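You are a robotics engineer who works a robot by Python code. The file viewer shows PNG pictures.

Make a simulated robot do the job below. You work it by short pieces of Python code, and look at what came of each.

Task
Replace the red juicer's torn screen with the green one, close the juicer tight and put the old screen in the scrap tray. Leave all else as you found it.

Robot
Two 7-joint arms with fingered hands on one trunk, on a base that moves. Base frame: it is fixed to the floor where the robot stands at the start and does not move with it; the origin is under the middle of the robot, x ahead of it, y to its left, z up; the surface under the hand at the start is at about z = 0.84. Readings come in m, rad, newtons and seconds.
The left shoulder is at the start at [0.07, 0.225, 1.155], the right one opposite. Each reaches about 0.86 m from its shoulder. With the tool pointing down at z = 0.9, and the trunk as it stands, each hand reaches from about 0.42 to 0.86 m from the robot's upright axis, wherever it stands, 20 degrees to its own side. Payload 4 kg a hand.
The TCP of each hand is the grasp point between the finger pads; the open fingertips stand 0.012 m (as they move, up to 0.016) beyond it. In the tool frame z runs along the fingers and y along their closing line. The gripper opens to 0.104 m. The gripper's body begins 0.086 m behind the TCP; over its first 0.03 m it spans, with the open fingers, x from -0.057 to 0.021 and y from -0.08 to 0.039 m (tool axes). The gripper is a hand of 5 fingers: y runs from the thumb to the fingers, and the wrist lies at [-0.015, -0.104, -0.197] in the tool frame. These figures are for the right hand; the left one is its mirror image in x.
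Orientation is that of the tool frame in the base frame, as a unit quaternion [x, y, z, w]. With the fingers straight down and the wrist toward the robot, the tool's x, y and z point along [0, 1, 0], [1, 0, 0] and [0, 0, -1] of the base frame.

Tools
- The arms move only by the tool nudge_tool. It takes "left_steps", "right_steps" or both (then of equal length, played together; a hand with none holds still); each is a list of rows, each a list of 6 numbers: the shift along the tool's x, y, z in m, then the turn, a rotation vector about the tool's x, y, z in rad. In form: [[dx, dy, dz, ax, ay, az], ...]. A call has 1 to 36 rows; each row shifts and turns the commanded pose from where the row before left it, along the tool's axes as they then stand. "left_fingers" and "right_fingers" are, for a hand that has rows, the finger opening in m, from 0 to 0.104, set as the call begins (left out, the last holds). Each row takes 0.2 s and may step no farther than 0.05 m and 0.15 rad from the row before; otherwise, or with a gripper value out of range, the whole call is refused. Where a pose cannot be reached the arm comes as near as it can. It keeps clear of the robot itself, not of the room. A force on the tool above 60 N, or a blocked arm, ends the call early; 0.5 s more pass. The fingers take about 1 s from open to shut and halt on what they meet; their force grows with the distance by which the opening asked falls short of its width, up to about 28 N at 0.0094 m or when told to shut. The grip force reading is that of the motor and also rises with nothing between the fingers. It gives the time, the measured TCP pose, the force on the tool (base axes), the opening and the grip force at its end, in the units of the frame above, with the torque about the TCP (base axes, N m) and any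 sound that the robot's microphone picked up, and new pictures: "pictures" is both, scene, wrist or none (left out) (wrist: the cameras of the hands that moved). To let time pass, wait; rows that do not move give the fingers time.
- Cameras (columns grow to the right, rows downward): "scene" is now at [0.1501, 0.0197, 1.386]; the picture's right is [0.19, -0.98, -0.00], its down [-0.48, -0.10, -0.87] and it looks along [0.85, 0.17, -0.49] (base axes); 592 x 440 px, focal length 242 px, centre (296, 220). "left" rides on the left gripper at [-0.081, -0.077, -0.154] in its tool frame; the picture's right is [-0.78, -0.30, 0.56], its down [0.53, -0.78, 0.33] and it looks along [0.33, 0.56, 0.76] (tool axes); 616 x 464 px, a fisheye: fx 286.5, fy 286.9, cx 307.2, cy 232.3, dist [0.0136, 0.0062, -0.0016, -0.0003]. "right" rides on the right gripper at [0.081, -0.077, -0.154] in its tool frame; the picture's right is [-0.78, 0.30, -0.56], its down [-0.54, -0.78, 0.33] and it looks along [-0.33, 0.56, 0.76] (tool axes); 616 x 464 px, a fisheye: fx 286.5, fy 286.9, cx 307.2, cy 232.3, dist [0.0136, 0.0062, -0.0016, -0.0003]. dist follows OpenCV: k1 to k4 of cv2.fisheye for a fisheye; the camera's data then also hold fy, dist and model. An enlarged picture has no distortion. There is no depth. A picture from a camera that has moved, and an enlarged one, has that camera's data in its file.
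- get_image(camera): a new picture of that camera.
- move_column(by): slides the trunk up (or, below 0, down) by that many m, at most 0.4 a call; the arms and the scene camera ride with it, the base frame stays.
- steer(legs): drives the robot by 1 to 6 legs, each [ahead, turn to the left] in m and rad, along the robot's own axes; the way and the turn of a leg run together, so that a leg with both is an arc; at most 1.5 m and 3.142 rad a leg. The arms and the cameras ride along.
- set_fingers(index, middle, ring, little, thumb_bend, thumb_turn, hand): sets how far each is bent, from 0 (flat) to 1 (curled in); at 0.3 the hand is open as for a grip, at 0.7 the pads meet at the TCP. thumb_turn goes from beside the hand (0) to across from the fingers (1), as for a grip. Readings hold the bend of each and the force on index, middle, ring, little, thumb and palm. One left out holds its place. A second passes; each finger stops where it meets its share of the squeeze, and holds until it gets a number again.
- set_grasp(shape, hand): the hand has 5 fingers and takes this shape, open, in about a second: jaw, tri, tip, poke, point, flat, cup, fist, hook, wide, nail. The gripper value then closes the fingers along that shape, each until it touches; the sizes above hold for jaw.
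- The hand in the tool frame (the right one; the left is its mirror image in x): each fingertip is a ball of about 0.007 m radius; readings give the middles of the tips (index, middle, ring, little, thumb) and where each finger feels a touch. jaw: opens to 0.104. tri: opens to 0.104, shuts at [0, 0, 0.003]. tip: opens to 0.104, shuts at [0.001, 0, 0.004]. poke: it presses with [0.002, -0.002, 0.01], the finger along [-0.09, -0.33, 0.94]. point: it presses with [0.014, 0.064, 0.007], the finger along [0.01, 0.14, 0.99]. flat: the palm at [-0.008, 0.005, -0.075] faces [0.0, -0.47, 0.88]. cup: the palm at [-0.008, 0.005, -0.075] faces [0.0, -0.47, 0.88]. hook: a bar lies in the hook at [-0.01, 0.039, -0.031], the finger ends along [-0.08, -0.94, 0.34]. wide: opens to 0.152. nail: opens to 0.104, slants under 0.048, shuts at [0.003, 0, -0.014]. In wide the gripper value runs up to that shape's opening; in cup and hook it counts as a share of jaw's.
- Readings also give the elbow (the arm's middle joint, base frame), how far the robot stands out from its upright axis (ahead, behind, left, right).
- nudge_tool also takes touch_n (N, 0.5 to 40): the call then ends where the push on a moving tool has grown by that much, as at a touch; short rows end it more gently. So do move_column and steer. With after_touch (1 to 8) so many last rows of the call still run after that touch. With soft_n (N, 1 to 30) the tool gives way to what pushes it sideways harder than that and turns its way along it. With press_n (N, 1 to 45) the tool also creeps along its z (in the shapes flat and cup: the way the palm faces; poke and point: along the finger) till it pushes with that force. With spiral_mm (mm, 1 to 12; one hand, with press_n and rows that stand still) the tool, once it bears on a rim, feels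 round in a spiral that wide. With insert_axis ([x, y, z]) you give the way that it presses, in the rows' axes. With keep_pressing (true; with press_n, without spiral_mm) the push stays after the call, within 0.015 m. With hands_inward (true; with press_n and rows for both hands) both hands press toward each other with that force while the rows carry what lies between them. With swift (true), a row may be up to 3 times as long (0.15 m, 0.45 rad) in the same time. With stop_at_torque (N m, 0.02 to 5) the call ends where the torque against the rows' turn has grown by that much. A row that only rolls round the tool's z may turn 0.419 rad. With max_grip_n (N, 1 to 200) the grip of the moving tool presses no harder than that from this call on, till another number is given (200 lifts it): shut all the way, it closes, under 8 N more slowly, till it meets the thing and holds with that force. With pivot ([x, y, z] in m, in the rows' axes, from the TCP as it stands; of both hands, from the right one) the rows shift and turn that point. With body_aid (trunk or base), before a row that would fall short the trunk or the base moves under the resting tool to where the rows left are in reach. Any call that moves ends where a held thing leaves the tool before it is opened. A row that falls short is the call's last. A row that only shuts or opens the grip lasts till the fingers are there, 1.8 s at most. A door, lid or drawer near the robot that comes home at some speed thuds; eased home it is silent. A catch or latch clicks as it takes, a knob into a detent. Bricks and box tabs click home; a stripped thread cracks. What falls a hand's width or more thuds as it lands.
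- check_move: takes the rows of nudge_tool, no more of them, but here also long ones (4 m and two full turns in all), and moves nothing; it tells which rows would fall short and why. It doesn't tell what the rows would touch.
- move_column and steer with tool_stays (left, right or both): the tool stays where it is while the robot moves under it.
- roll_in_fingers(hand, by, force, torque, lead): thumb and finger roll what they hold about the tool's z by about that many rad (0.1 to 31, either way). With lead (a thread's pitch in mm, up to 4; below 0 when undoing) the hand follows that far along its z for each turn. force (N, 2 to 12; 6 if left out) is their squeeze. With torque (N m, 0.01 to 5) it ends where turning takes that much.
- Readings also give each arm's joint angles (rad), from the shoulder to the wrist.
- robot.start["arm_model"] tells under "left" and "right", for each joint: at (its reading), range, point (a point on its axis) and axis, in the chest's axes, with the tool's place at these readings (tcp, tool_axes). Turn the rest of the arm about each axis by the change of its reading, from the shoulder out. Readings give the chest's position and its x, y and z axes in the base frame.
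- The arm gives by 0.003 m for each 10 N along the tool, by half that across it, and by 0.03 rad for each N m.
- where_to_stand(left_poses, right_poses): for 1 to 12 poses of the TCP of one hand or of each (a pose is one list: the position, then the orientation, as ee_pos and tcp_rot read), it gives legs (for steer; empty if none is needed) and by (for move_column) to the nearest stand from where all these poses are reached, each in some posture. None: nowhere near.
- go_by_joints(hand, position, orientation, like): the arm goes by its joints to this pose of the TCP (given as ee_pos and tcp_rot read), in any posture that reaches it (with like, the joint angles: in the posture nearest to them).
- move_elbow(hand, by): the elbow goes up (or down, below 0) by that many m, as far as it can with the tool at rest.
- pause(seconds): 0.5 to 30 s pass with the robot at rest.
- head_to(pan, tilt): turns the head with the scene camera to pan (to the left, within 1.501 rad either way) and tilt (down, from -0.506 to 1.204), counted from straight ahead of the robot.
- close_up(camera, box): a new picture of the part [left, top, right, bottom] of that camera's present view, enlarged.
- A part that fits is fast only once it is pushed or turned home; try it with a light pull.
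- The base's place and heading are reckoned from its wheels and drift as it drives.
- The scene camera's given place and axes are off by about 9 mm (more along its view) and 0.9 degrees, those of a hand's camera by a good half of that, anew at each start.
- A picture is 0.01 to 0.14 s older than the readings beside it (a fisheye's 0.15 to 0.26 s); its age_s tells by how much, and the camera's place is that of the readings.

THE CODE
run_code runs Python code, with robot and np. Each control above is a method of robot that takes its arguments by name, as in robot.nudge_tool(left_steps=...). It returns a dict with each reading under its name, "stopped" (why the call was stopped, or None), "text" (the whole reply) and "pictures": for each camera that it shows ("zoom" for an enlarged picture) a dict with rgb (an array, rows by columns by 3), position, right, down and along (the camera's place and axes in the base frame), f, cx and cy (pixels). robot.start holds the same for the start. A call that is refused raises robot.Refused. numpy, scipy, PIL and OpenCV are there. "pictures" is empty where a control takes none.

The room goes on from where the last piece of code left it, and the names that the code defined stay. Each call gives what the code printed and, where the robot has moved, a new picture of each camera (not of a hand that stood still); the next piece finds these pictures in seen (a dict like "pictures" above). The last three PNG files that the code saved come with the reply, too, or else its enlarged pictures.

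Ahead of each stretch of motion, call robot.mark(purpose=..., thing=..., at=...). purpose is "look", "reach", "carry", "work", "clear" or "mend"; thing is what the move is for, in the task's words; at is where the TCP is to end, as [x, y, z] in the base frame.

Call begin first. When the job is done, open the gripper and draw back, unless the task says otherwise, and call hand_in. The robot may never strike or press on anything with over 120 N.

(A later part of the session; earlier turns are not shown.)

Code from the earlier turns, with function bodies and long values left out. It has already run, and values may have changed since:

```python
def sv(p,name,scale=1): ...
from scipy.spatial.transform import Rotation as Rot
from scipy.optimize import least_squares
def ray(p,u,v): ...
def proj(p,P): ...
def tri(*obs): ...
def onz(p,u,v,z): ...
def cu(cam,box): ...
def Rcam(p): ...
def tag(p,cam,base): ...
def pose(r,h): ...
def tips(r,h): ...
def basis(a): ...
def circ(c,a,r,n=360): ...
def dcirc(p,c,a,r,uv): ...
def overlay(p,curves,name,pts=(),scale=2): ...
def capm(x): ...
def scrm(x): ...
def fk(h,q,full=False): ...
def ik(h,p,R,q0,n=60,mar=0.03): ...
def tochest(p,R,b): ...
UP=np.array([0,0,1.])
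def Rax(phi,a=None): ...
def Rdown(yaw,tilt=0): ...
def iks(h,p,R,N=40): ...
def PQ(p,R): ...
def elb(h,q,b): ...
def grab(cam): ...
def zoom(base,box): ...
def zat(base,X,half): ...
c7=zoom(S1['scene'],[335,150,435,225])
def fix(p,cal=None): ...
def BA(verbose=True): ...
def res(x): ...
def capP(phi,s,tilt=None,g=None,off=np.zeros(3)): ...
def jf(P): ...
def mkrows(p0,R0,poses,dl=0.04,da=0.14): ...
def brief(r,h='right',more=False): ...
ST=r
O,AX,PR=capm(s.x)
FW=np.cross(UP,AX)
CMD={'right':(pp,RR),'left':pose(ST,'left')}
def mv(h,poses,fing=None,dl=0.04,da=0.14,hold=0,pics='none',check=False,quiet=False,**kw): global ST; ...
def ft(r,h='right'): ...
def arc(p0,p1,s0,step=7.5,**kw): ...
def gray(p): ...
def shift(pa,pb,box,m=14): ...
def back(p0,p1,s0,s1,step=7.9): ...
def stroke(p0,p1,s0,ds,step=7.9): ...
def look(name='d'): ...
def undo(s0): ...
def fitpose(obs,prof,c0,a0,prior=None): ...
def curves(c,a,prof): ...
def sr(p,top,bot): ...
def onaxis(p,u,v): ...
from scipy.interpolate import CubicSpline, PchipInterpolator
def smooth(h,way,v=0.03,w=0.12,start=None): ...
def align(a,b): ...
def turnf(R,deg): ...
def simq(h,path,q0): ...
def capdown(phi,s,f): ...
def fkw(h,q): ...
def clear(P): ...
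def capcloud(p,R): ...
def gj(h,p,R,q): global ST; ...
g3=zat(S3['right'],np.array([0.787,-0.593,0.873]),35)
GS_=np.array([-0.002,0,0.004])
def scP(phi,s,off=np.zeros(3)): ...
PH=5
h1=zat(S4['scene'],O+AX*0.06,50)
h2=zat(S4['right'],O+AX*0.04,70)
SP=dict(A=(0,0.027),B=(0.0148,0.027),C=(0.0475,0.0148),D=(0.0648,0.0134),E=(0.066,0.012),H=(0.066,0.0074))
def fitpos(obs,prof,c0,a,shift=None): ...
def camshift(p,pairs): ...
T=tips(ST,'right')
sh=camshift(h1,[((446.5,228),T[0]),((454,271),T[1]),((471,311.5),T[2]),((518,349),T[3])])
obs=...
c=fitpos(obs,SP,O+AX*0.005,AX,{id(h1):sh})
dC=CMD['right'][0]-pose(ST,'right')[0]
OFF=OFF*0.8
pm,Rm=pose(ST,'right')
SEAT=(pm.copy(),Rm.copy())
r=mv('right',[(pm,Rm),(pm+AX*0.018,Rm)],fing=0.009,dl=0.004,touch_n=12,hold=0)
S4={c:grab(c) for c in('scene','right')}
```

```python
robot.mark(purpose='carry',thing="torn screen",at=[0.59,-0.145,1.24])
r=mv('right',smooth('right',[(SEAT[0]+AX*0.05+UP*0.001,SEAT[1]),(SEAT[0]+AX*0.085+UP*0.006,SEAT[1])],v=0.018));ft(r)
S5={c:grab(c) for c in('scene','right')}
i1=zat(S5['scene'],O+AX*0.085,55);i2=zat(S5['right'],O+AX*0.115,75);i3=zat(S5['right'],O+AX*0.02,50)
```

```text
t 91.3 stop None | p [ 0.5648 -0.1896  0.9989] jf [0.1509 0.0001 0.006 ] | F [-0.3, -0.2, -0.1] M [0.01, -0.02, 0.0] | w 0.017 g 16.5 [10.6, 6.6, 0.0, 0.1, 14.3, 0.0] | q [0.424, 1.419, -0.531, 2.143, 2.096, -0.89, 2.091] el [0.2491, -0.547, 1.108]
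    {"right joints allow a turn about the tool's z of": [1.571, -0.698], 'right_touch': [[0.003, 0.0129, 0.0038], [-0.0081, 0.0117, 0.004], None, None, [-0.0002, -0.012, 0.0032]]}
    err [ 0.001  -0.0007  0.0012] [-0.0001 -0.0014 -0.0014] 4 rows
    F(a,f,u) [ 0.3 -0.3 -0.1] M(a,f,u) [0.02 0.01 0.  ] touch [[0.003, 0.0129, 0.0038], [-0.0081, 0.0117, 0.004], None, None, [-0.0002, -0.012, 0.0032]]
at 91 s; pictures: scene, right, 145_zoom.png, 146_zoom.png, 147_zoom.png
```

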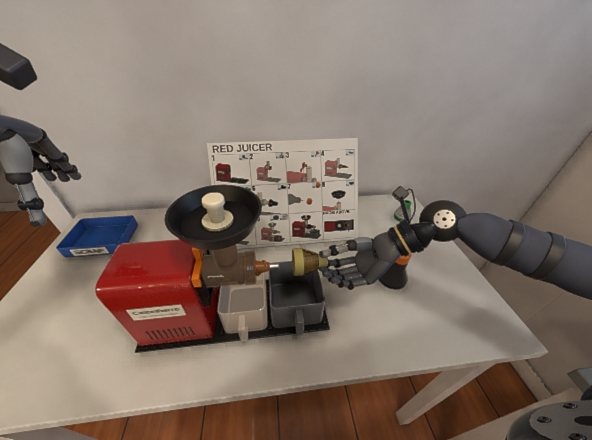

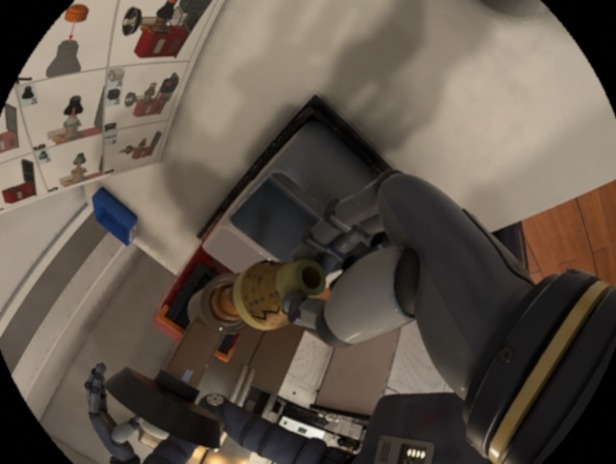

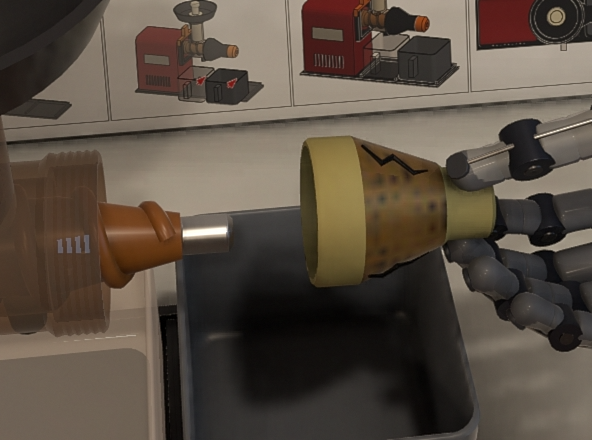

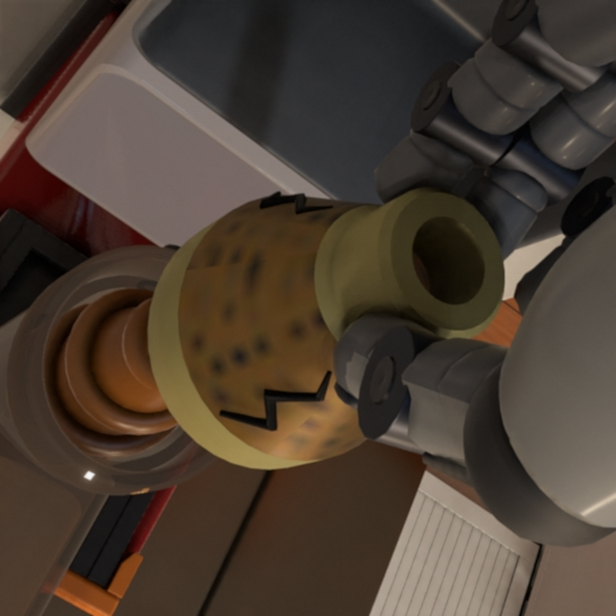

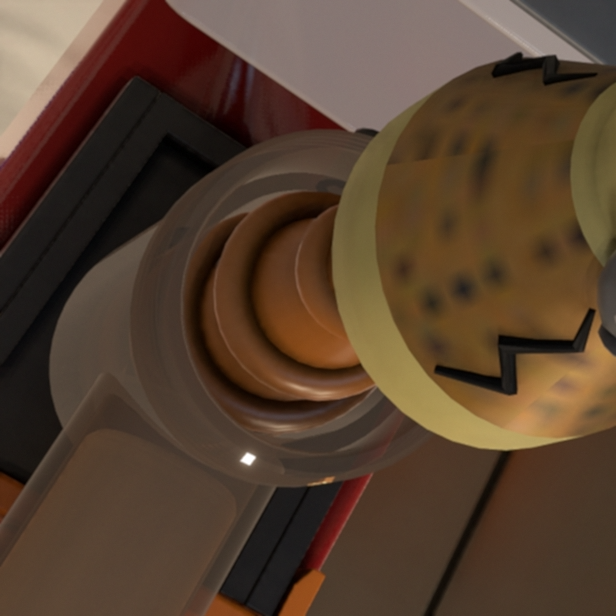

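```python
gobs=[(c7,'A',[(349,385),(362,407),(398,423),(430,419)]),(c7,'B',[(354,364),(368,388),(410,405),(445,398)]),(c7,'C',[(390,325),(405,341),(435,348)]),(c7,'H',[(414,300),(432,310),(444,304),(428,295)]),(c7,'D',[(404,298),(453,307)]),
(g3,'A',[(66,360),(85,440),(130,510),(185,545)]),(g3,'B',[(140,272),(130,340),(165,440),(220,505),(260,521)]),(g3,'C',[(320,242),(306,280),(330,355),(380,398)]),(g3,'H',[(428,235),(419,255),(455,314),(467,290)]),(g3,'D',[(408,209),(470,343)])]
oobs=[(i1,'A',[(308,138),(319,287),(300,180),(316,210),(305,255)]),(i1,'B',[(350,136),(362,284),(364,210)]),(i1,'C',[(443,175),(445,245),(446,210)]),(i1,'E',[(494,210)]),
(i2,'A',[(148,330),(165,265),(175,415),(250,467)]),(i2,'B',[(178,320),(195,385),(250,447),(190,265)]),(i2,'C',[(314,275),(325,232),(335,335)]),(i2,'H',[(412,255),(440,217),(485,262),(458,304)]),(i2,'D',[(503,270),(435,188),(460,337)])]
def prof(x): return dict(A=(0,x[0]),B=(x[1],x[0]),C=(x[2],x[3]),D=(x[4]-0.001,x[5]),E=(x[4],x[5]-0.001),H=(x[4],x[6]))
def rr(obs,pf,c,a):
    out=[]
    for p,k,pts in obs:
        q=fix(p)
        for uv in pts: out.append(dcirc(q,c+a*pf[k][0],a,pf[k][1],np.array(uv,float))/q['f']*np.linalg.norm(c-q['position'])*1000)
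    return out
def res(x):
    pf=prof(x);a=AX+FW*x[13]+UP*x[14];a=a/np.linalg.norm(a)
    return rr(gobs,pf,x[7:10],UP)+rr(oobs,pf,x[10:13],a)+[(x[9]-0.840)/0.002]
x0=np.r_[0.027,0.017,0.049,0.015,0.066,0.0135,0.0074,0.787,-0.593,0.84,O+AX*0.09+UP*0.005,0,0]
s=least_squares(res,x0,x_scale=[.01]*13+[.1,.1],loss='soft_l1',f_scale=.5,max_nfev=40);print(s.x,np.round(s.fun,1))
SP=prof(s.x);GS=s.x[7:10];c=s.x[10:13];a=AX+FW*s.x[13]+UP*s.x[14];a/=np.linalg.norm(a)
p,R=pose(ST,'right');oldT=(R.T@(c-p),R.T@a);print('old in tool',oldT,jf(c))
overlay(i2,curves(c,a,SP),'o1.png');overlay(g3,curves(GS,UP,SP),'o2.png')
def unit(v): v=np.array(v,float);return v/np.linalg.norm(v)
def handover(C,yaw,phi,t):
    d=np.array([np.cos(yaw),np.sin(yaw),0]);Rr=Rax(np.radians(phi),-d);Rr=align(Rr@oldT[1],-d)@Rr
    pr=C-Rr@oldT[0]
    n=np.array([np.sin(yaw),-np.cos(yaw),0]);z=n*np.sin(t)-UP*np.cos(t);Rl=np.stack([d,np.cross(z,d),z],1)
    pl=C-Rl@np.array([0.0147,0,0.004])
    return (pr,Rr),(pl,Rl)
CMD['left']=pose(ST,'left')
for C,yaw,phi,t in[((0.62,-0.08,1.24),1.1,40,0.6),((0.62,-0.08,1.24),1.3,20,0.6),((0.65,-0.10,1.23),1.1,20,0.7)]:
    (pr,Rr),(pl,Rl)=handover(np.array(C),yaw,phi,t)
    pa=smooth('right',[(O+AX*0.165+UP*0.12,Rot.from_matrix([CMD['right'][1],Rr]).mean().as_matrix()),(pr,Rr)]);pb=smooth('left',[(pl-Rl[:,2]*0.07,Rl),(pl,Rl)])
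    print(C,yaw,phi,t,simq('right',pa,ST['right_joint angles']),simq('left',pb,ST['left_joint angles']))
    mv('right',pa,da=.149,dl=.049,check=True);mv('left',pb,da=.149,dl=.049,check=True)
```

```text
[ 0.0273  0.0154  0.0475  0.0159  0.0662  0.0132  0.0079  0.7796 -0.5873  0.8434  0.573  -0.1286  0.9984 -0.0047 -0.0568] [1.1 1.2 1.  2.4 0.4 0.1 0.3 0.7 0.6 0.5 0.  1.3 1.6 0.  1.  1.2 0.5 0.4 0.3 0.2 0.1 0.2 0.  0.1 0.3 0.6 1.  0.1 0.3 0.3 1.  0.  0.3 0.3 0.6 0.3 2.  0.3 0.7
 1.5 0.1 2.2 0.3 0.1 1.  0.3 0.3 0.3 0.4 0.1 0.7 0.1 0.  0.1 0.4 0.5 0.1 0.1 0.3 0.  0.3 0.3 0.1 0.2 0.1 0.  1.7]
old in tool (array([-0.003 , -0.    ,  0.0615]), array([-0.0132,  0.0599, -0.9981])) [[ 0.0895 -0.003   0.0055]]
(0.62, -0.08, 1.24) 1.1 40 0.6 (array([ 0.045 ,  2.1898,  0.4282,  2.3441,  1.8416, -0.4524,  2.8673]), np.float64(9.331601946353045e-05)) (array([ 1.6699,  0.1821, -0.9928,  2.0283,  0.7072, -1.6568,  1.097 ]), np.float64(9.465670859509715e-06))
9 every row is in reach
right fingertips at the last pose, as now bent (base frame): [[0.61, -0.141, 1.235], [0.598, -0.135, 1.225], [0.58, -0.13, 1.22], [0.565, -0.136, 1.21], [0.587, -0.128, 1.258]]
15 every row is in reach
left fingertips at the last pose, as now bent (base frame): [[0.653, -0.119, 1.273], [0.661, -0.105, 1.273], [0.668, -0.089, 1.277], [0.663, -0.07, 1.291], [0.569, -0.07, 1.208]]
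(0.62, -0.08, 1.24) 1.3 20 0.6 (array([ 1.302 ,  0.9655, -0.5018,  2.049 ,  1.795 , -1.4763,  2.7649]), np.float64(4.640405685223679e-05)) (array([ 1.8196,  0.1318, -1.1371,  1.9738,  0.7069, -1.781 ,  1.3097]), np.float64(1.0817740309433302e-05))
9 every row is in reach
right fingertips at the last pose, as now bent (base frame): [[0.62, -0.141, 1.23], [0.604, -0.137, 1.225], [0.585, -0.136, 1.226], [0.569, -0.144, 1.22], [0.603, -0.136, 1.26]]
16 every row is in reach
left fingertips at the last pose, as now bent (base frame): [[0.66, -0.112, 1.273], [0.666, -0.096, 1.273], [0.669, -0.08, 1.277], [0.66, -0.062, 1.291], [0.568, -0.081, 1.208]]
(0.65, -0.1, 1.23) 1.1 20 0.7 (array([ 1.2655,  0.9776, -0.4813,  2.1165,  1.6308, -1.4865,  2.944 ]), np.float64(6.183009964275719e-05)) (array([ 1.5863,  0.1567, -1.0393,  1.994 ,  0.5167, -1.5532,  1.0775]), np.float64(7.748617374540655e-06))
9 every row is in reach
right fingertips at the last pose, as now bent (base frame): [[0.638, -0.16, 1.22], [0.623, -0.152, 1.215], [0.605, -0.148, 1.216], [0.587, -0.152, 1.21], [0.623, -0.151, 1.25]]
15 every row is in reach
left fingertips at the last pose, as now bent (base frame): [[0.679, -0.138, 1.268], [0.688, -0.124, 1.268], [0.694, -0.108, 1.271], [0.688, -0.088, 1.284], [0.602, -0.092, 1.193]]
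at 91 s; pictures: scene, o1.png, o2.png
```

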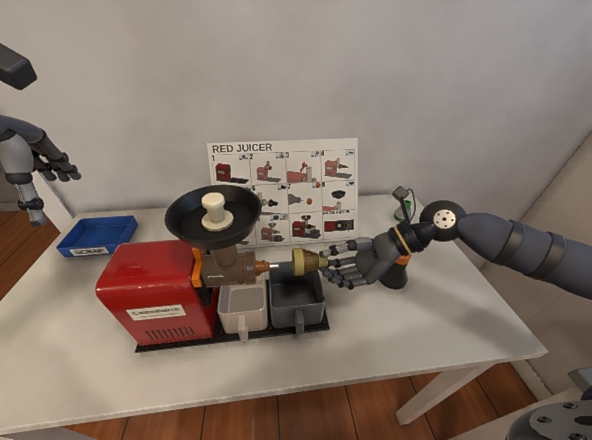

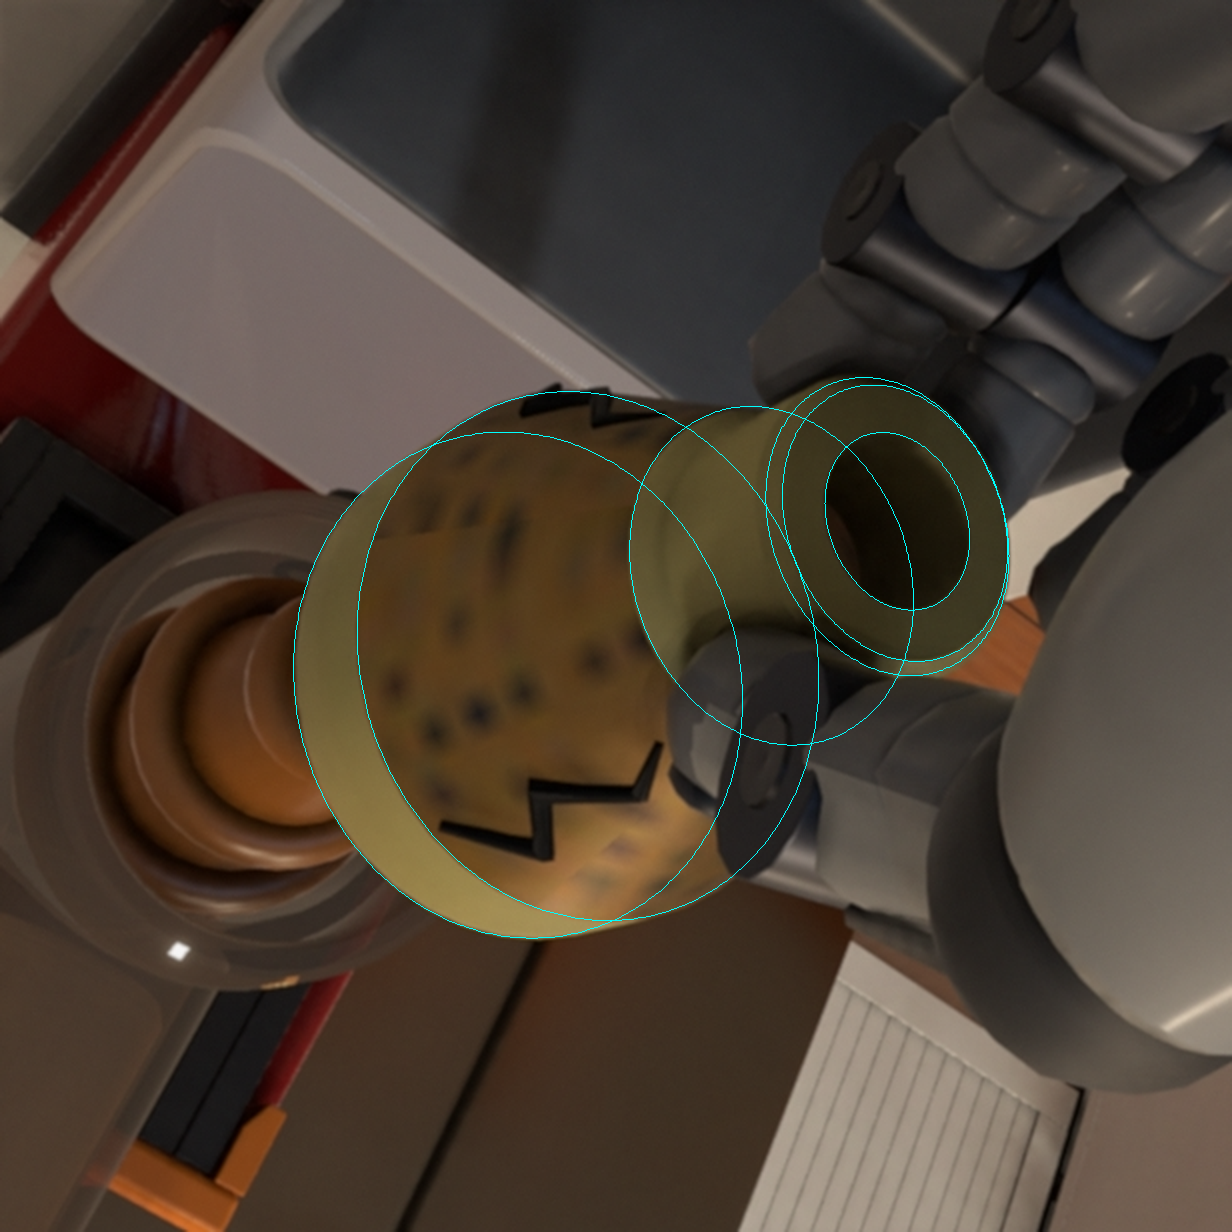

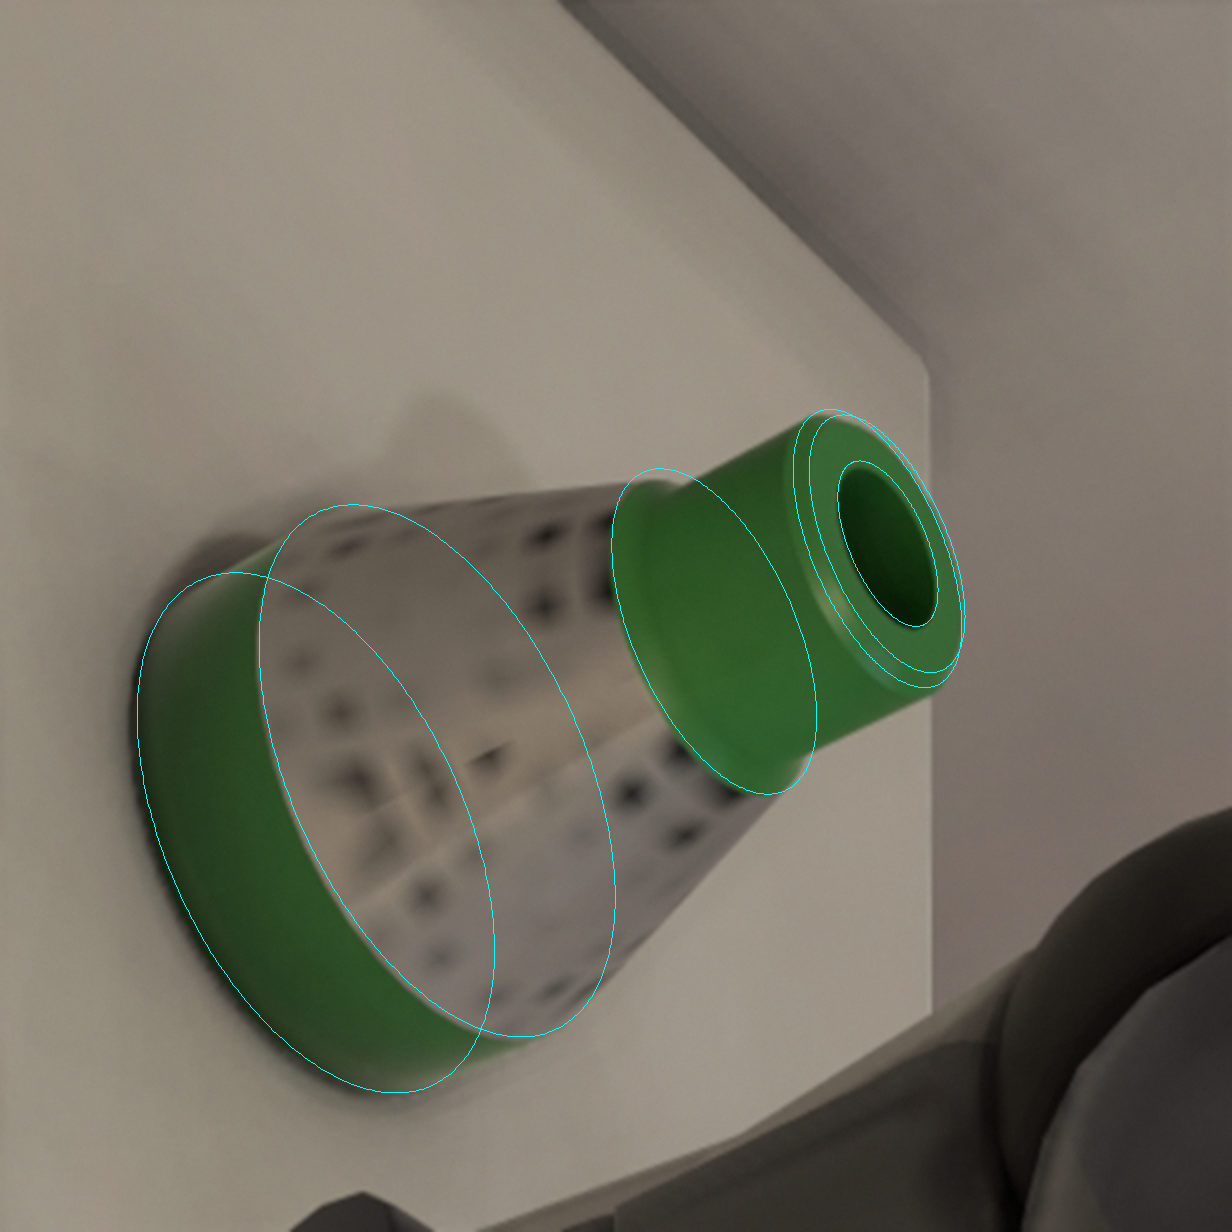

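```python
def resample(h,way,n):
    P=[CMD[h]]+list(way);t=[0]
    for (pa,Ra),(pb,Rb) in zip(P[:-1],P[1:]):
        t.append(t[-1]+max(np.linalg.norm(pb-pa)/0.03,np.linalg.norm(Rot.from_matrix(Ra.T@Rb).as_rotvec())/0.12,0.3))
    ps=PchipInterpolator(t,np.array([p for p,_ in P]));R0=P[0][1]
    rs=PchipInterpolator(t,np.array([Rot.from_matrix(R@R0.T).as_rotvec() for _,R in P]))
    return [(ps(x),Rot.from_rotvec(rs(x)).as_matrix()@R0) for x in np.linspace(0,t[-1],n+1)[1:]]
def mv2(pr_,pl_,fr=None,fl=None,check=False,**kw):
    global ST
    a=dict(right_steps=mkrows(*CMD['right'],pr_,0.0499,0.1499),left_steps=mkrows(*CMD['left'],pl_,0.0499,0.1499));assert len(a['right_steps'])==len(a['left_steps']),(len(a['right_steps']),len(a['left_steps']))
    if check: print(robot.check_move(**a)['text']);return
    if fr is not None:a['right_fingers']=fr
    if fl is not None:a['left_fingers']=fl
    r=robot.nudge_tool(pictures='none',**a,**kw);ST=r
    for h,P in(('right',pr_),('left',pl_)):
        CMD[h]=pose(r,h) if r['stopped'] else P[-1]
        brief(r,h);p,R=pose(r,h);print('    err',p-CMD[h][0],Rot.from_matrix(R@CMD[h][1].T).as_rotvec())
    return r
(pr,Rr),(pl,Rl)=handover(np.array((0.62,-0.085,1.24)),1.3,20,0.6)
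mid=lambda A,B_:Rot.from_matrix([A,B_]).mean().as_matrix()
pa=resample('right',[(O+AX*0.165+UP*0.13+FW*0.02,mid(CMD['right'][1],Rr)),(pr,Rr)],14)
pb=resample('left',[(np.array([0.63,0.08,1.27]),mid(CMD['left'][1],Rl)),(pl-Rl[:,2]*0.06,Rl)],14)
mv2(pa,pb,check=True)
robot.mark(purpose='carry',thing="torn screen: pass it to the left hand",at=[float(x) for x in pr])
r=mv2(pa,pb,fl=0.08)
S6={c:grab(c) for c in('scene','right','left')}
p,R=pose(r,'right');c,a=p+R@oldT[0],R@oldT[1]
j1=zat(S6['left'],c+a*0.025,70);j2=zat(S6['right'],c+a*0.02,110)
overlay(j1,curves(c,a,SP),'o1.png',np.vstack([tips(r,'left'),tips(r,'right')]));overlay(j2,curves(c,a,SP),'o2.png',tips(r,'left'))
```

```text
every row is in reach
left fingertips at the last pose, as now bent (base frame): [[0.627, -0.108, 1.323], [0.633, -0.092, 1.323], [0.636, -0.075, 1.327], [0.628, -0.057, 1.341], [0.535, -0.077, 1.258]]
right fingertips at the last pose, as now bent (base frame): [[0.62, -0.147, 1.23], [0.604, -0.142, 1.225], [0.585, -0.141, 1.226], [0.569, -0.149, 1.22], [0.603, -0.141, 1.26]]
t 94.6 stop None | p [ 0.6094 -0.1462  1.2423] jf [0.1001 0.036  0.2494] | F [-0.1, 0.1, 0.6] M [0.03, 0.01, 0.01] | w 0.0163 g 15.3 [9.2, 5.5, 0.1, 0.0, 13.5, 0.1] | q [1.297, 1.0, -0.517, 2.039, 1.822, -1.45, 2.737] el [0.3906, -0.4954, 1.1228]
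    {"left joints allow a turn about the tool's z of": [3.491, -1.92], "right joints allow a turn about the tool's z of": [1.222, -6.283], 'right_touch': [[0.0051, 0.0136, 0.0041], [-0.0078, 0.0121, 0.0041], None, None, [-0.0006, -0.0108, 0.0025]]}
    err [ 0.0036 -0.0015 -0.0024] [ 0.0082  0.0053 -0.0001]
t 94.6 stop None | p [ 0.581  -0.0895  1.2929] jf [ 0.0495 -0.0023  0.3   ] | F [-0.8, -0.3, -0.6] M [0.02, -0.04, 0.02] | w 0.0788 g 0.1 [0.1, 0.1, 0.0, 0.0, 0.1, 0.0] | q [2.126, 0.188, -1.23, 1.946, 0.993, -1.689, 1.436] el [0.481, 0.2681, 1.3348]
    {"left joints allow a turn about the tool's z of": [3.491, -1.92], "right joints allow a turn about the tool's z of": [1.222, -6.283]}
    err [-0.0002 -0.      0.0001] [0.0039 0.0025 0.0001]
at 95 s; pictures: scene, right, left, o1.png, o2.png
```

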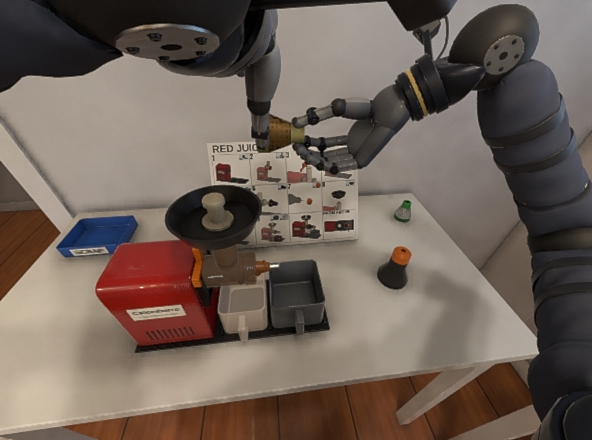

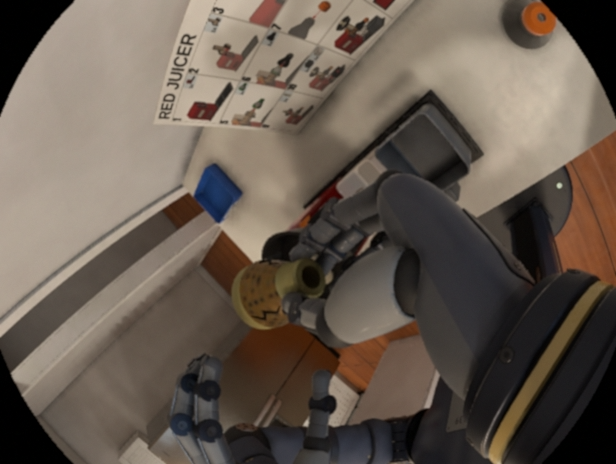

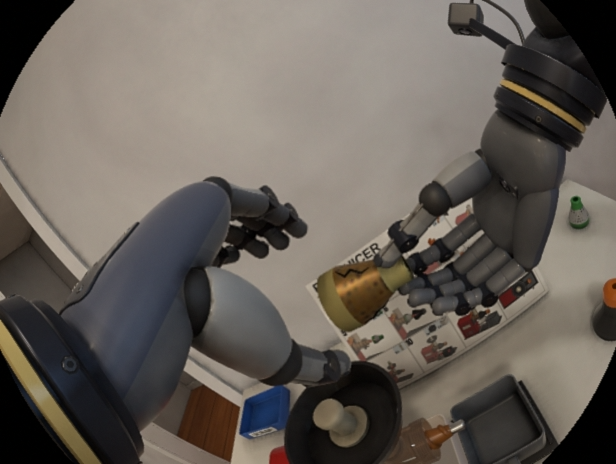

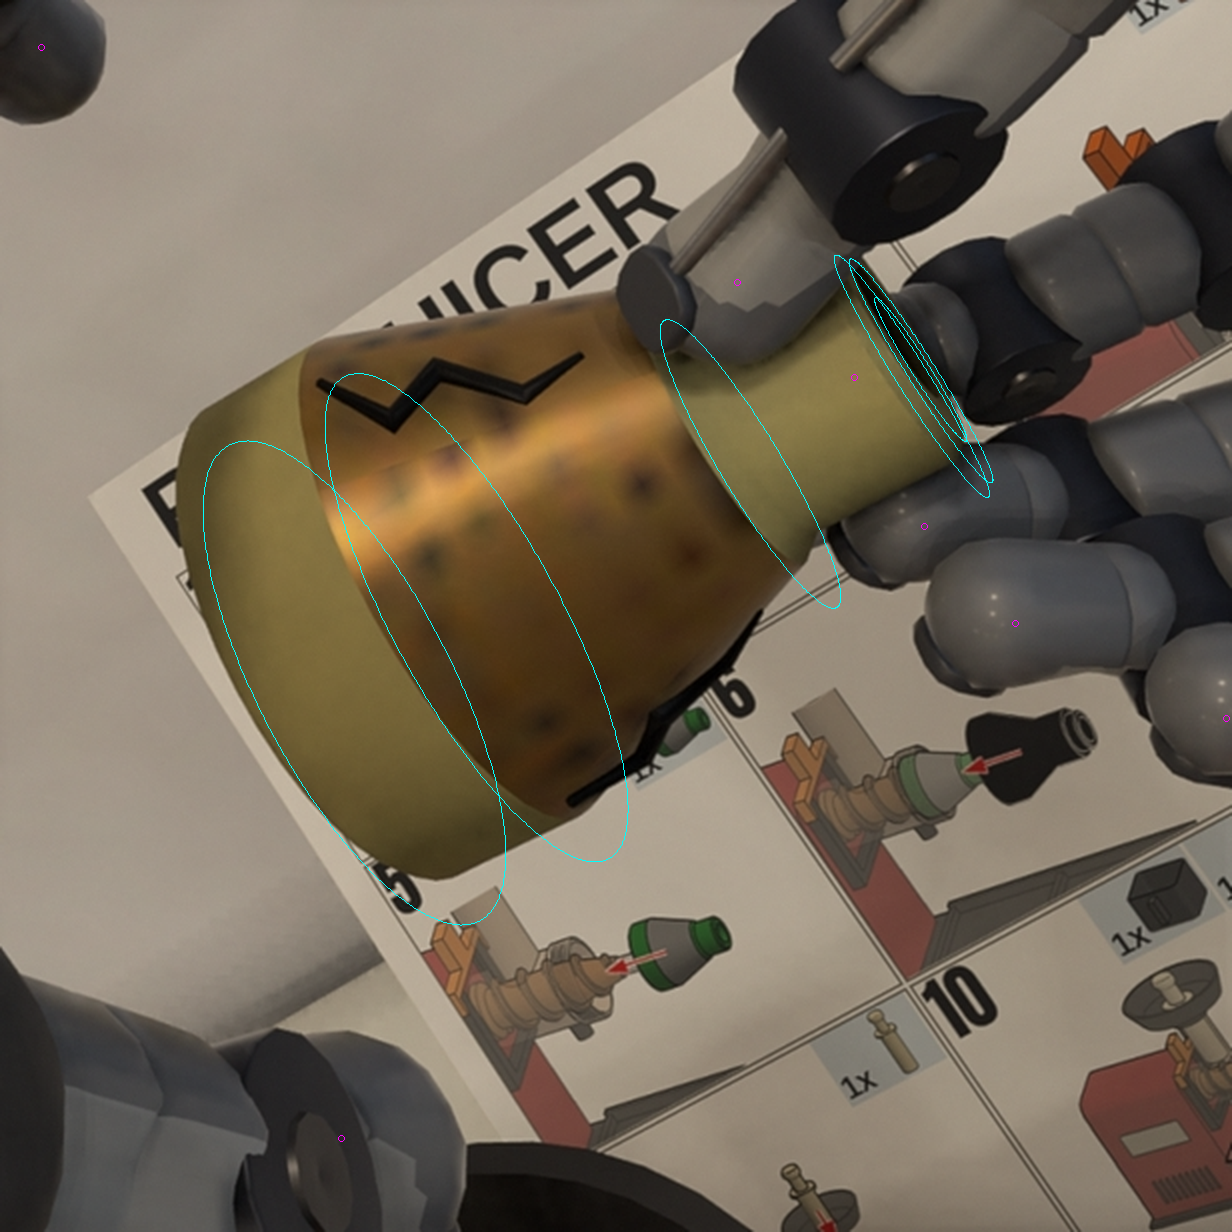

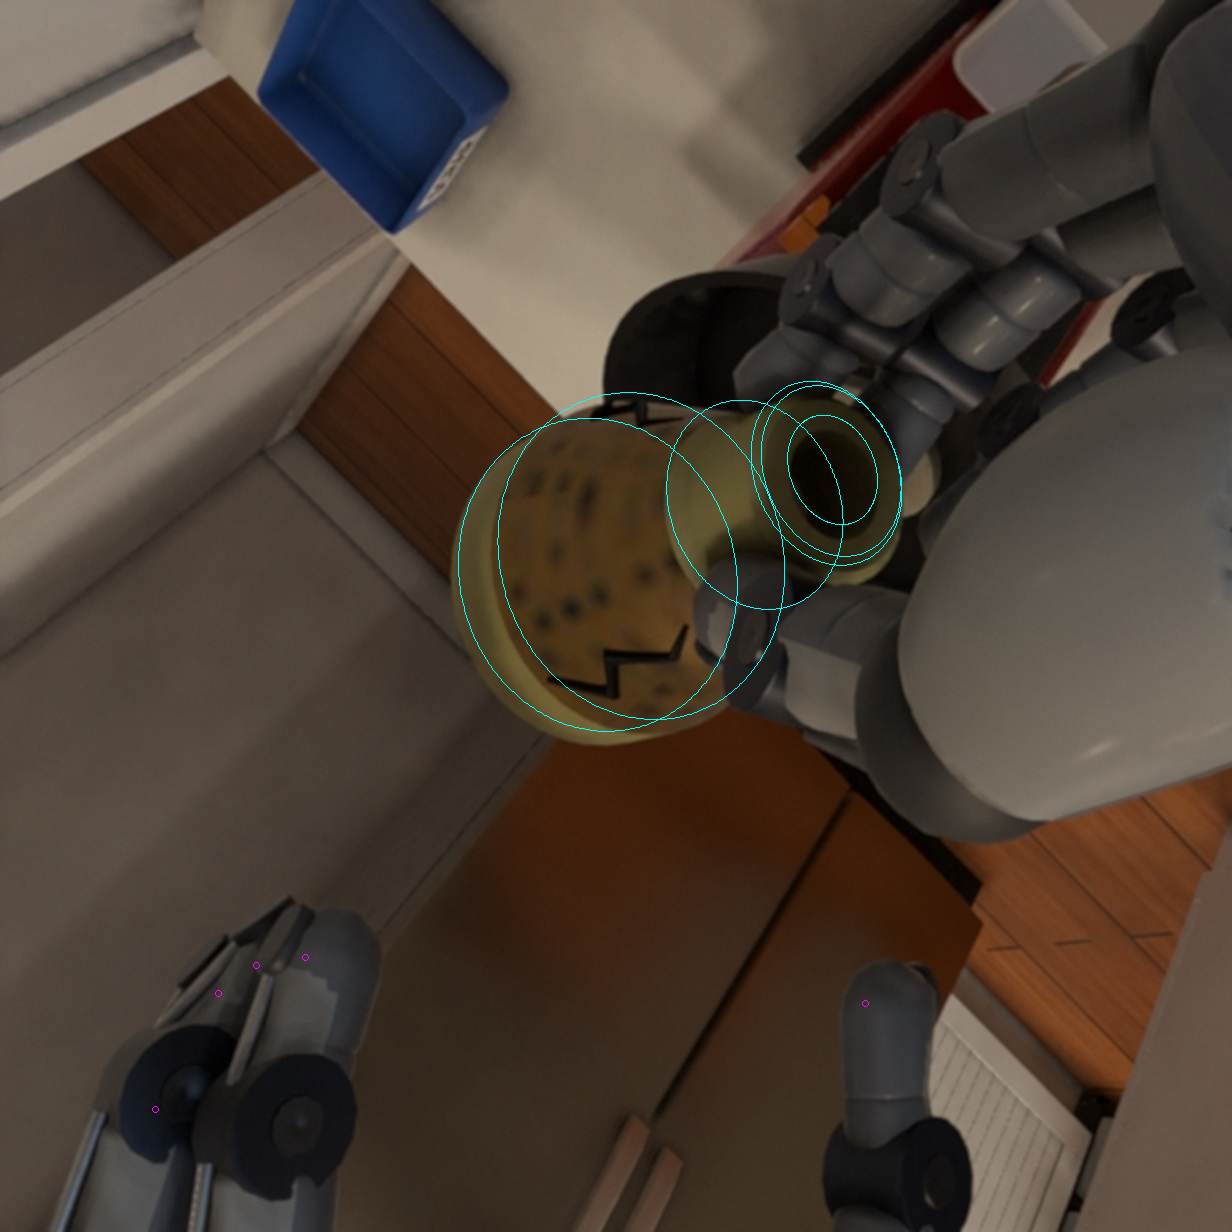

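```python
MR=np.stack([[-0.7763,0.2965,-0.5562],[-0.5351,-0.7763,0.333],[-0.3331,0.5562,0.7613]],1)
ML=np.stack([[-0.7763,-0.2965,0.5562],[0.5351,-0.7763,0.333],[0.3331,0.5562,0.7613]],1)
MNT={'right':(np.array([0.081,-0.077,-0.154]),MR),'left':(np.array([-0.081,-0.077,-0.154]),ML)}
def onhand(p,P):
    t,M=MNT[p['cam']];Rn=P[1]@M;Q=Rn@p['R0'].T;q=dict(p);q['position']=P[0]+P[1]@t;q['R0']=Rn
    for k in('right','down','along'):q[k]=Q@np.array(p[k])
    return q
def dray(p,uv,X):
    o,d=ray(fix(p),*uv);return ((X-o)-d*((X-o)@d))*1000
TLt=np.array(ST['left_fingertips']);TRt=np.array(ST['right_fingertips'])
PL=CMD['left'];PRr=CMD['right']
def res(x,det=False):
    Pr=(PRr[0]+x[:3],PRr[1]);c=Pr[0]+Pr[1]@(oldT[0]+x[3:6]);a=Pr[1]@unit(oldT[1]+[x[6],x[7],0])
    A=onhand(j1,PL);Bq=onhand(j2,Pr)
    out=rr([(A,'A',[(88,245),(112,335),(165,410),(218,440),(96,208)]),(A,'B',[(152,175),(152,215),(190,305),(250,388),(283,408)]),(A,'C',[(335,192),(365,240),(400,280)]),(A,'D',[(424,135),(484,232)]),
     (Bq,'A',[(225,285),(238,335),(295,372),(240,230)]),(Bq,'B',[(245,285),(262,332),(305,362)]),(Bq,'C',[(332,250),(342,282)]),(Bq,'H',[(393,238),(410,215),(438,247),(420,269)])],SP,c,a)
    tl=PL[0]+TLt@PL[1].T;tr=Pr[0]+TRt@Pr[1].T
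    for pic,uv,X in[(A,(502,307),tr[2]),(Bq,(444,503),tl[4]),(Bq,(167,478),tl[0])]: out+=list(dray(pic,uv,X)*0.5)
    out+=list(x[:3]/0.004)+list(x[3:6]/0.002)+list(x[6:]/0.05)
    return (c,a) if det else out
s=least_squares(res,np.zeros(8)+1e-4,x_scale=[.01]*6+[.1,.1],loss='soft_l1',f_scale=.5);print(s.x,np.round(s.fun,1))
c,a=res(s.x,True);print('in left tool',PL[1].T@(c-PL[0]),PL[1].T@a)
overlay(onhand(j1,PL),curves(c,a,SP),'o1.png',PL[0]+TLt@PL[1].T)
```

```text
[ 0.0043 -0.0016  0.0004  0.0022 -0.0018 -0.0012 -0.0201  0.0037] [ 0.3  1.1  0.5  0.   0.3  0.3  0.2  0.6  0.5  0.2  0.2  0.2  0.3  1.2  0.8  0.2  0.1  0.3  1.9  0.2  0.3  0.4  0.1  0.7  0.2  0.5  0.   0.1  0.4 -0.1  0.5
  1.1  0.4  0.2  0.8 -0.  -0.   1.1 -0.4  0.1  1.1 -0.9 -0.6 -0.4  0.1]
in left tool [0.0132 0.0066 0.065 ] [-0.9998 -0.0203 -0.0014]
at 95 s; pictures: o1.png
```

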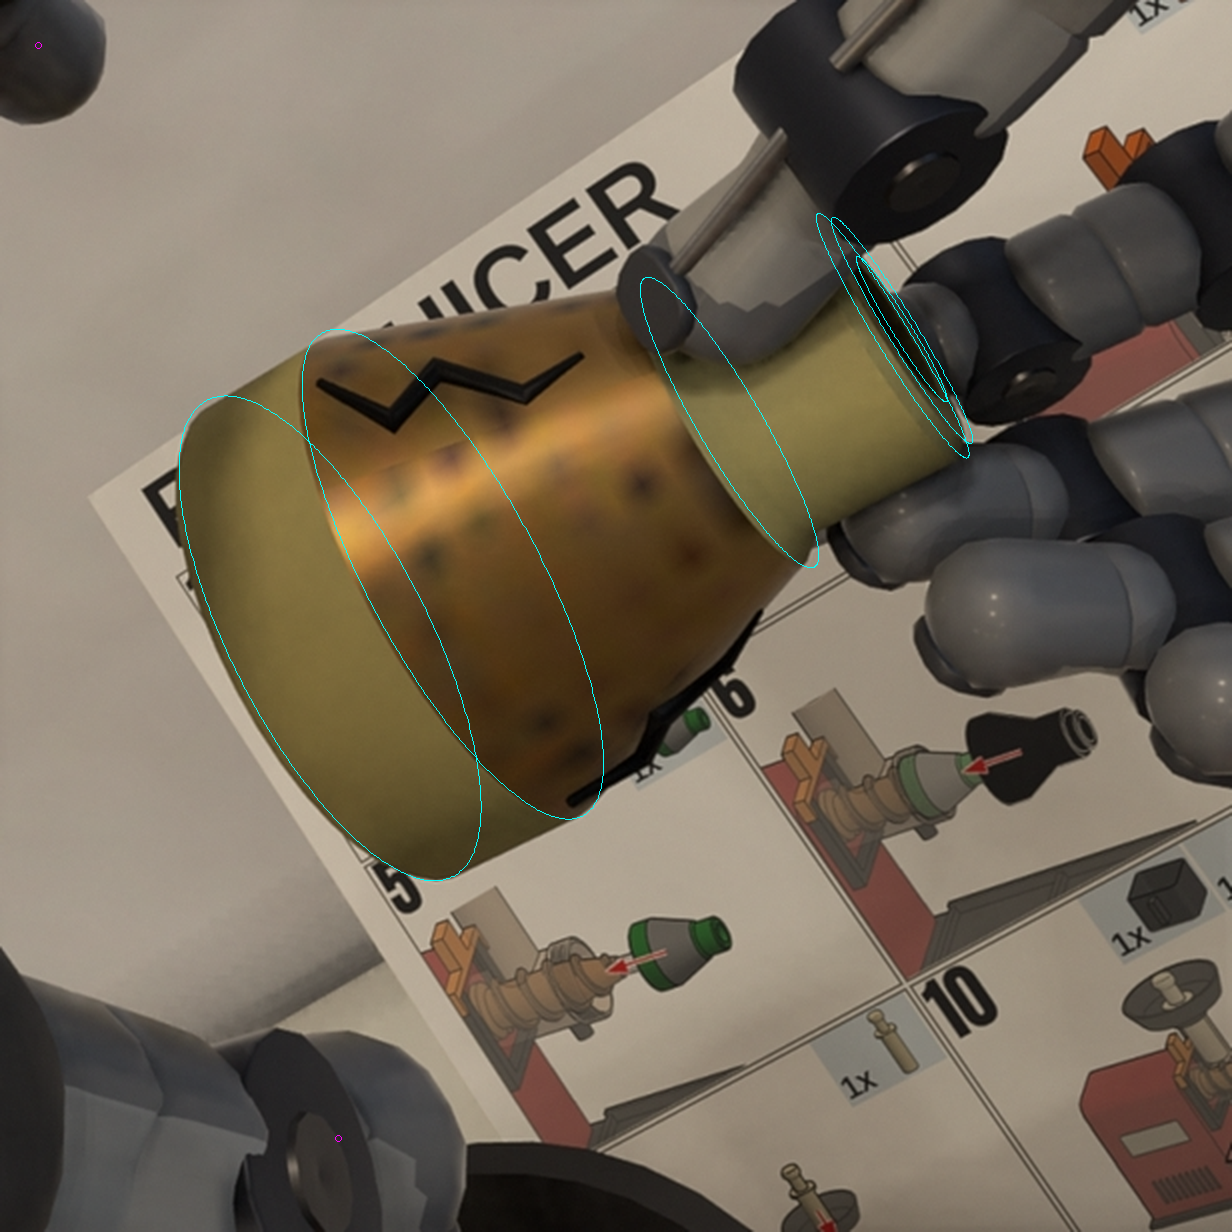

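```python
tgt=c-PL[1]@np.array([0.014,0,0.003])
robot.mark(purpose='reach',thing="torn screen: left hand takes it",at=[float(x) for x in tgt])
r=mv('left',smooth('left',[(tgt-PL[1][:,2]*0.035,PL[1]),(tgt,PL[1])],v=0.016))
r=mv('left',None,fing=0.043,hold=3);print(r['left_fingertips']);brief(r,'right')
S6={c:grab(c) for c in('right','left')}
j3=zat(S6['left'],c+a*0.025,90);j4=zat(S6['right'],c+a*0.02,90)
```

```text
t 96.0 stop None | p [ 0.6186 -0.102   1.245 ] jf [0.0549 0.037  0.2521] | F [-0.3, 0.1, 0.1] M [0.0, 0.01, 0.03] | w 0.0788 g 0.0 [0.0, 0.1, 0.0, 0.1, 0.0, 0.1] | q [2.035, 0.182, -1.342, 1.937, 0.866, -1.602, 1.468] el [0.4973, 0.2666, 1.3064]
    {"left joints allow a turn about the tool's z of": [3.491, -1.745]}
    err [-0.0014 -0.0009 -0.0004] [ 0.0047  0.0024 -0.0026] 4 rows
t 97.9 stop None | p [ 0.619  -0.102   1.2452] jf [0.0548 0.0374 0.2523] | F [-0.3, -0.4, 0.8] M [0.03, -0.01, -0.03] | w 0.0457 g 6.6 [3.6, 2.5, 0.1, 0.0, 6.6, 0.1] | q [2.035, 0.182, -1.342, 1.937, 0.867, -1.602, 1.468] el [0.4973, 0.2666, 1.3064]
    {"left joints allow a turn about the tool's z of": [3.491, -1.745], 'left_mean force': [-0.39, -0.01, 0.05], 'left_touch': [[-0.0043, 0.025, 0.0027], [0.0114, 0.0262, 0.0041], None, None, [-0.0001, -0.0281, 0.0028]]}
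    err [-0.001  -0.0009 -0.0002] [ 0.0047  0.0024 -0.0026] 3 rows
[[-0.0052, 0.0291, 0.0032], [0.0111, 0.0313, 0.0039], [0.0269, 0.0244, -0.0002], [0.0437, 0.0264, -0.012], [-0.0008, -0.0323, 0.0037]]
t 97.9 stop None | p [ 0.6084 -0.1474  1.243 ] jf [0.1014 0.0353 0.2501] | F [1.3, 0.1, -0.5] M [0.0, -0.04, 0.0] | w 0.0169 g 15.8 [11.4, 6.9, 0.1, 0.0, 14.2, 0.1] | q [1.297, 1.0, -0.515, 2.04, 1.822, -1.449, 2.737] el [0.3902, -0.4981, 1.1237]
    {"left joints allow a turn about the tool's z of": [3.491, -1.745], 'right_mean force': [0.41, 0.26, -0.06], 'right_touch': [[0.0027, 0.0128, 0.0041], [-0.0079, 0.0121, 0.0042], None, None, [0.0003, -0.012, 0.0025]]}
at 98 s; pictures: scene, left, 168_zoom.png, 169_zoom.png
```

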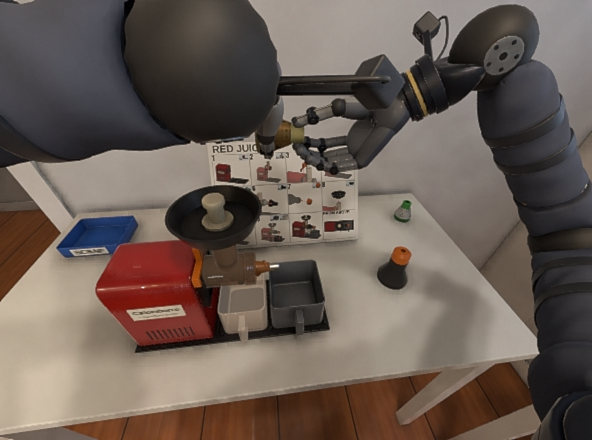

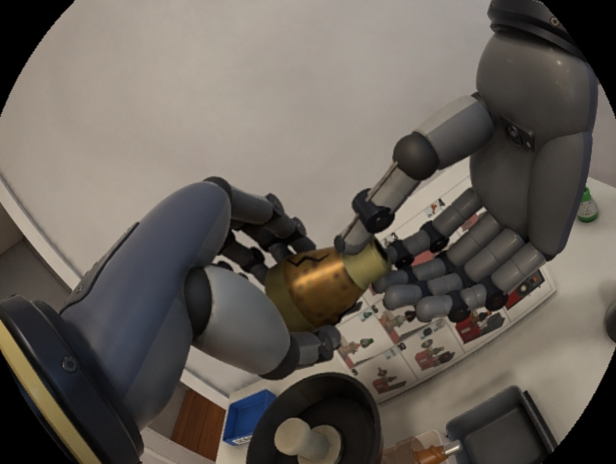

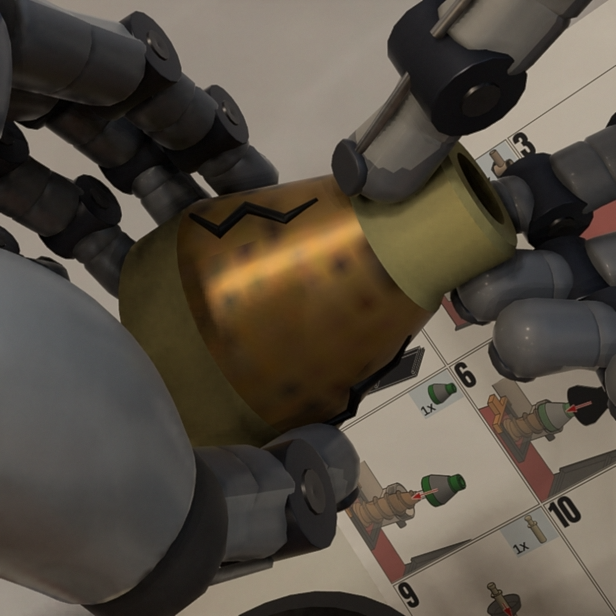

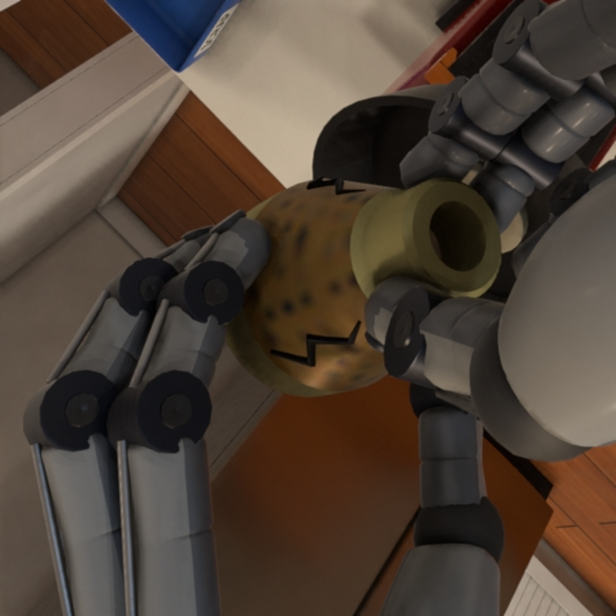

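```python
p0,R0=CMD['right']
robot.mark(purpose='clear',thing="torn screen: right hand lets go",at=[float(x) for x in p0-R0[:,2]*0.04])
r=mv('right',[(p0,R0),(p0-R0[:,2]*0.015,R0),(p0-R0[:,2]*0.04,R0)],fing=0.05);brief(r,'left')
assert r['left_finger forces'][4]>3
RG=Rdown(-0.45);pg=GS+UP*0.0575-RG@GS_;pg[2]=0.840+0.0575+0.004;print(pg)
LW=(np.array([0.74,0.30,1.10]),Rdown(-0.185))
pa=resample('right',[(np.array([0.65,-0.37,1.16]),mid(R0,RG)),(np.array([0.765,-0.57,1.0]),RG),(pg+UP*0.05,RG)],24)
pb=resample('left',[(np.array([0.65,0.06,1.27]),mid(CMD['left'][1],LW[1])),LW],24)
print(simq('right',pa,ST['right_joint angles']),simq('left',pb,ST['left_joint angles']))
mv2(pa,pb,check=True);mv('right',pa+[(pg,RG)],da=.149,dl=.049,check=True)
```

```text
t 100.0 stop None | p [ 0.5946 -0.1835  1.2456] jf [0.1394 0.0283 0.2527] | F [-0.5, 0.0, 0.4] M [0.04, -0.02, -0.02] | w 0.0492 g 0.0 [0.1, 0.0, 0.0, 0.0, 0.1, 0.0] | q [1.232, 1.114, -0.435, 2.033, 1.92, -1.459, 2.648] el [0.3566, -0.519, 1.1246]
    {"right joints allow a turn about the tool's z of": [1.222, -1.222]}
    err [-0.0002 -0.0004 -0.0016] [0.009  0.0051 0.0027] 3 rows
t 100.0 stop None | p [ 0.6187 -0.1023  1.2451] jf [0.0552 0.0371 0.2522] | F [0.6, -0.1, 0.1] M [-0.01, 0.0, -0.01] | w 0.0461 g 8.8 [4.3, 3.7, 0.0, 0.0, 8.6, 0.1] | q [2.035, 0.182, -1.342, 1.939, 0.866, -1.602, 1.468] el [0.4973, 0.2666, 1.3064]
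    {"right joints allow a turn about the tool's z of": [1.222, -1.222], 'left_touch': [[-0.0061, 0.0242, 0.0029], [0.0103, 0.0256, 0.0042], None, None, [0.0006, -0.0269, 0.003]]}
[ 0.7805 -0.5855  0.9015]
(array([ 1.1675,  1.0317, -0.8558,  1.0269,  0.985 , -1.1567,  0.36  ]), np.float64(9.808990521535368e-06)) (array([ 1.6664,  0.9954, -1.2636,  1.6237,  1.3687, -1.3698,  0.4395]), np.float64(3.0544800408836842e-06))
every row is in reach
left fingertips at the last pose, as now bent (base frame): [[0.767, 0.289, 1.096], [0.772, 0.305, 1.096], [0.768, 0.322, 1.1], [0.773, 0.338, 1.112], [0.708, 0.306, 1.097]]
right fingertips at the last pose, as now bent (base frame): [[0.812, -0.595, 0.945], [0.805, -0.61, 0.945], [0.799, -0.626, 0.949], [0.793, -0.64, 0.96], [0.751, -0.572, 0.946]]
26 every row is in reach
right fingertips at the last pose, as now bent (base frame): [[0.812, -0.594, 0.895], [0.805, -0.61, 0.895], [0.798, -0.625, 0.899], [0.793, -0.639, 0.91], [0.751, -0.571, 0.896]]
at 100 s; pictures: scene, right
```

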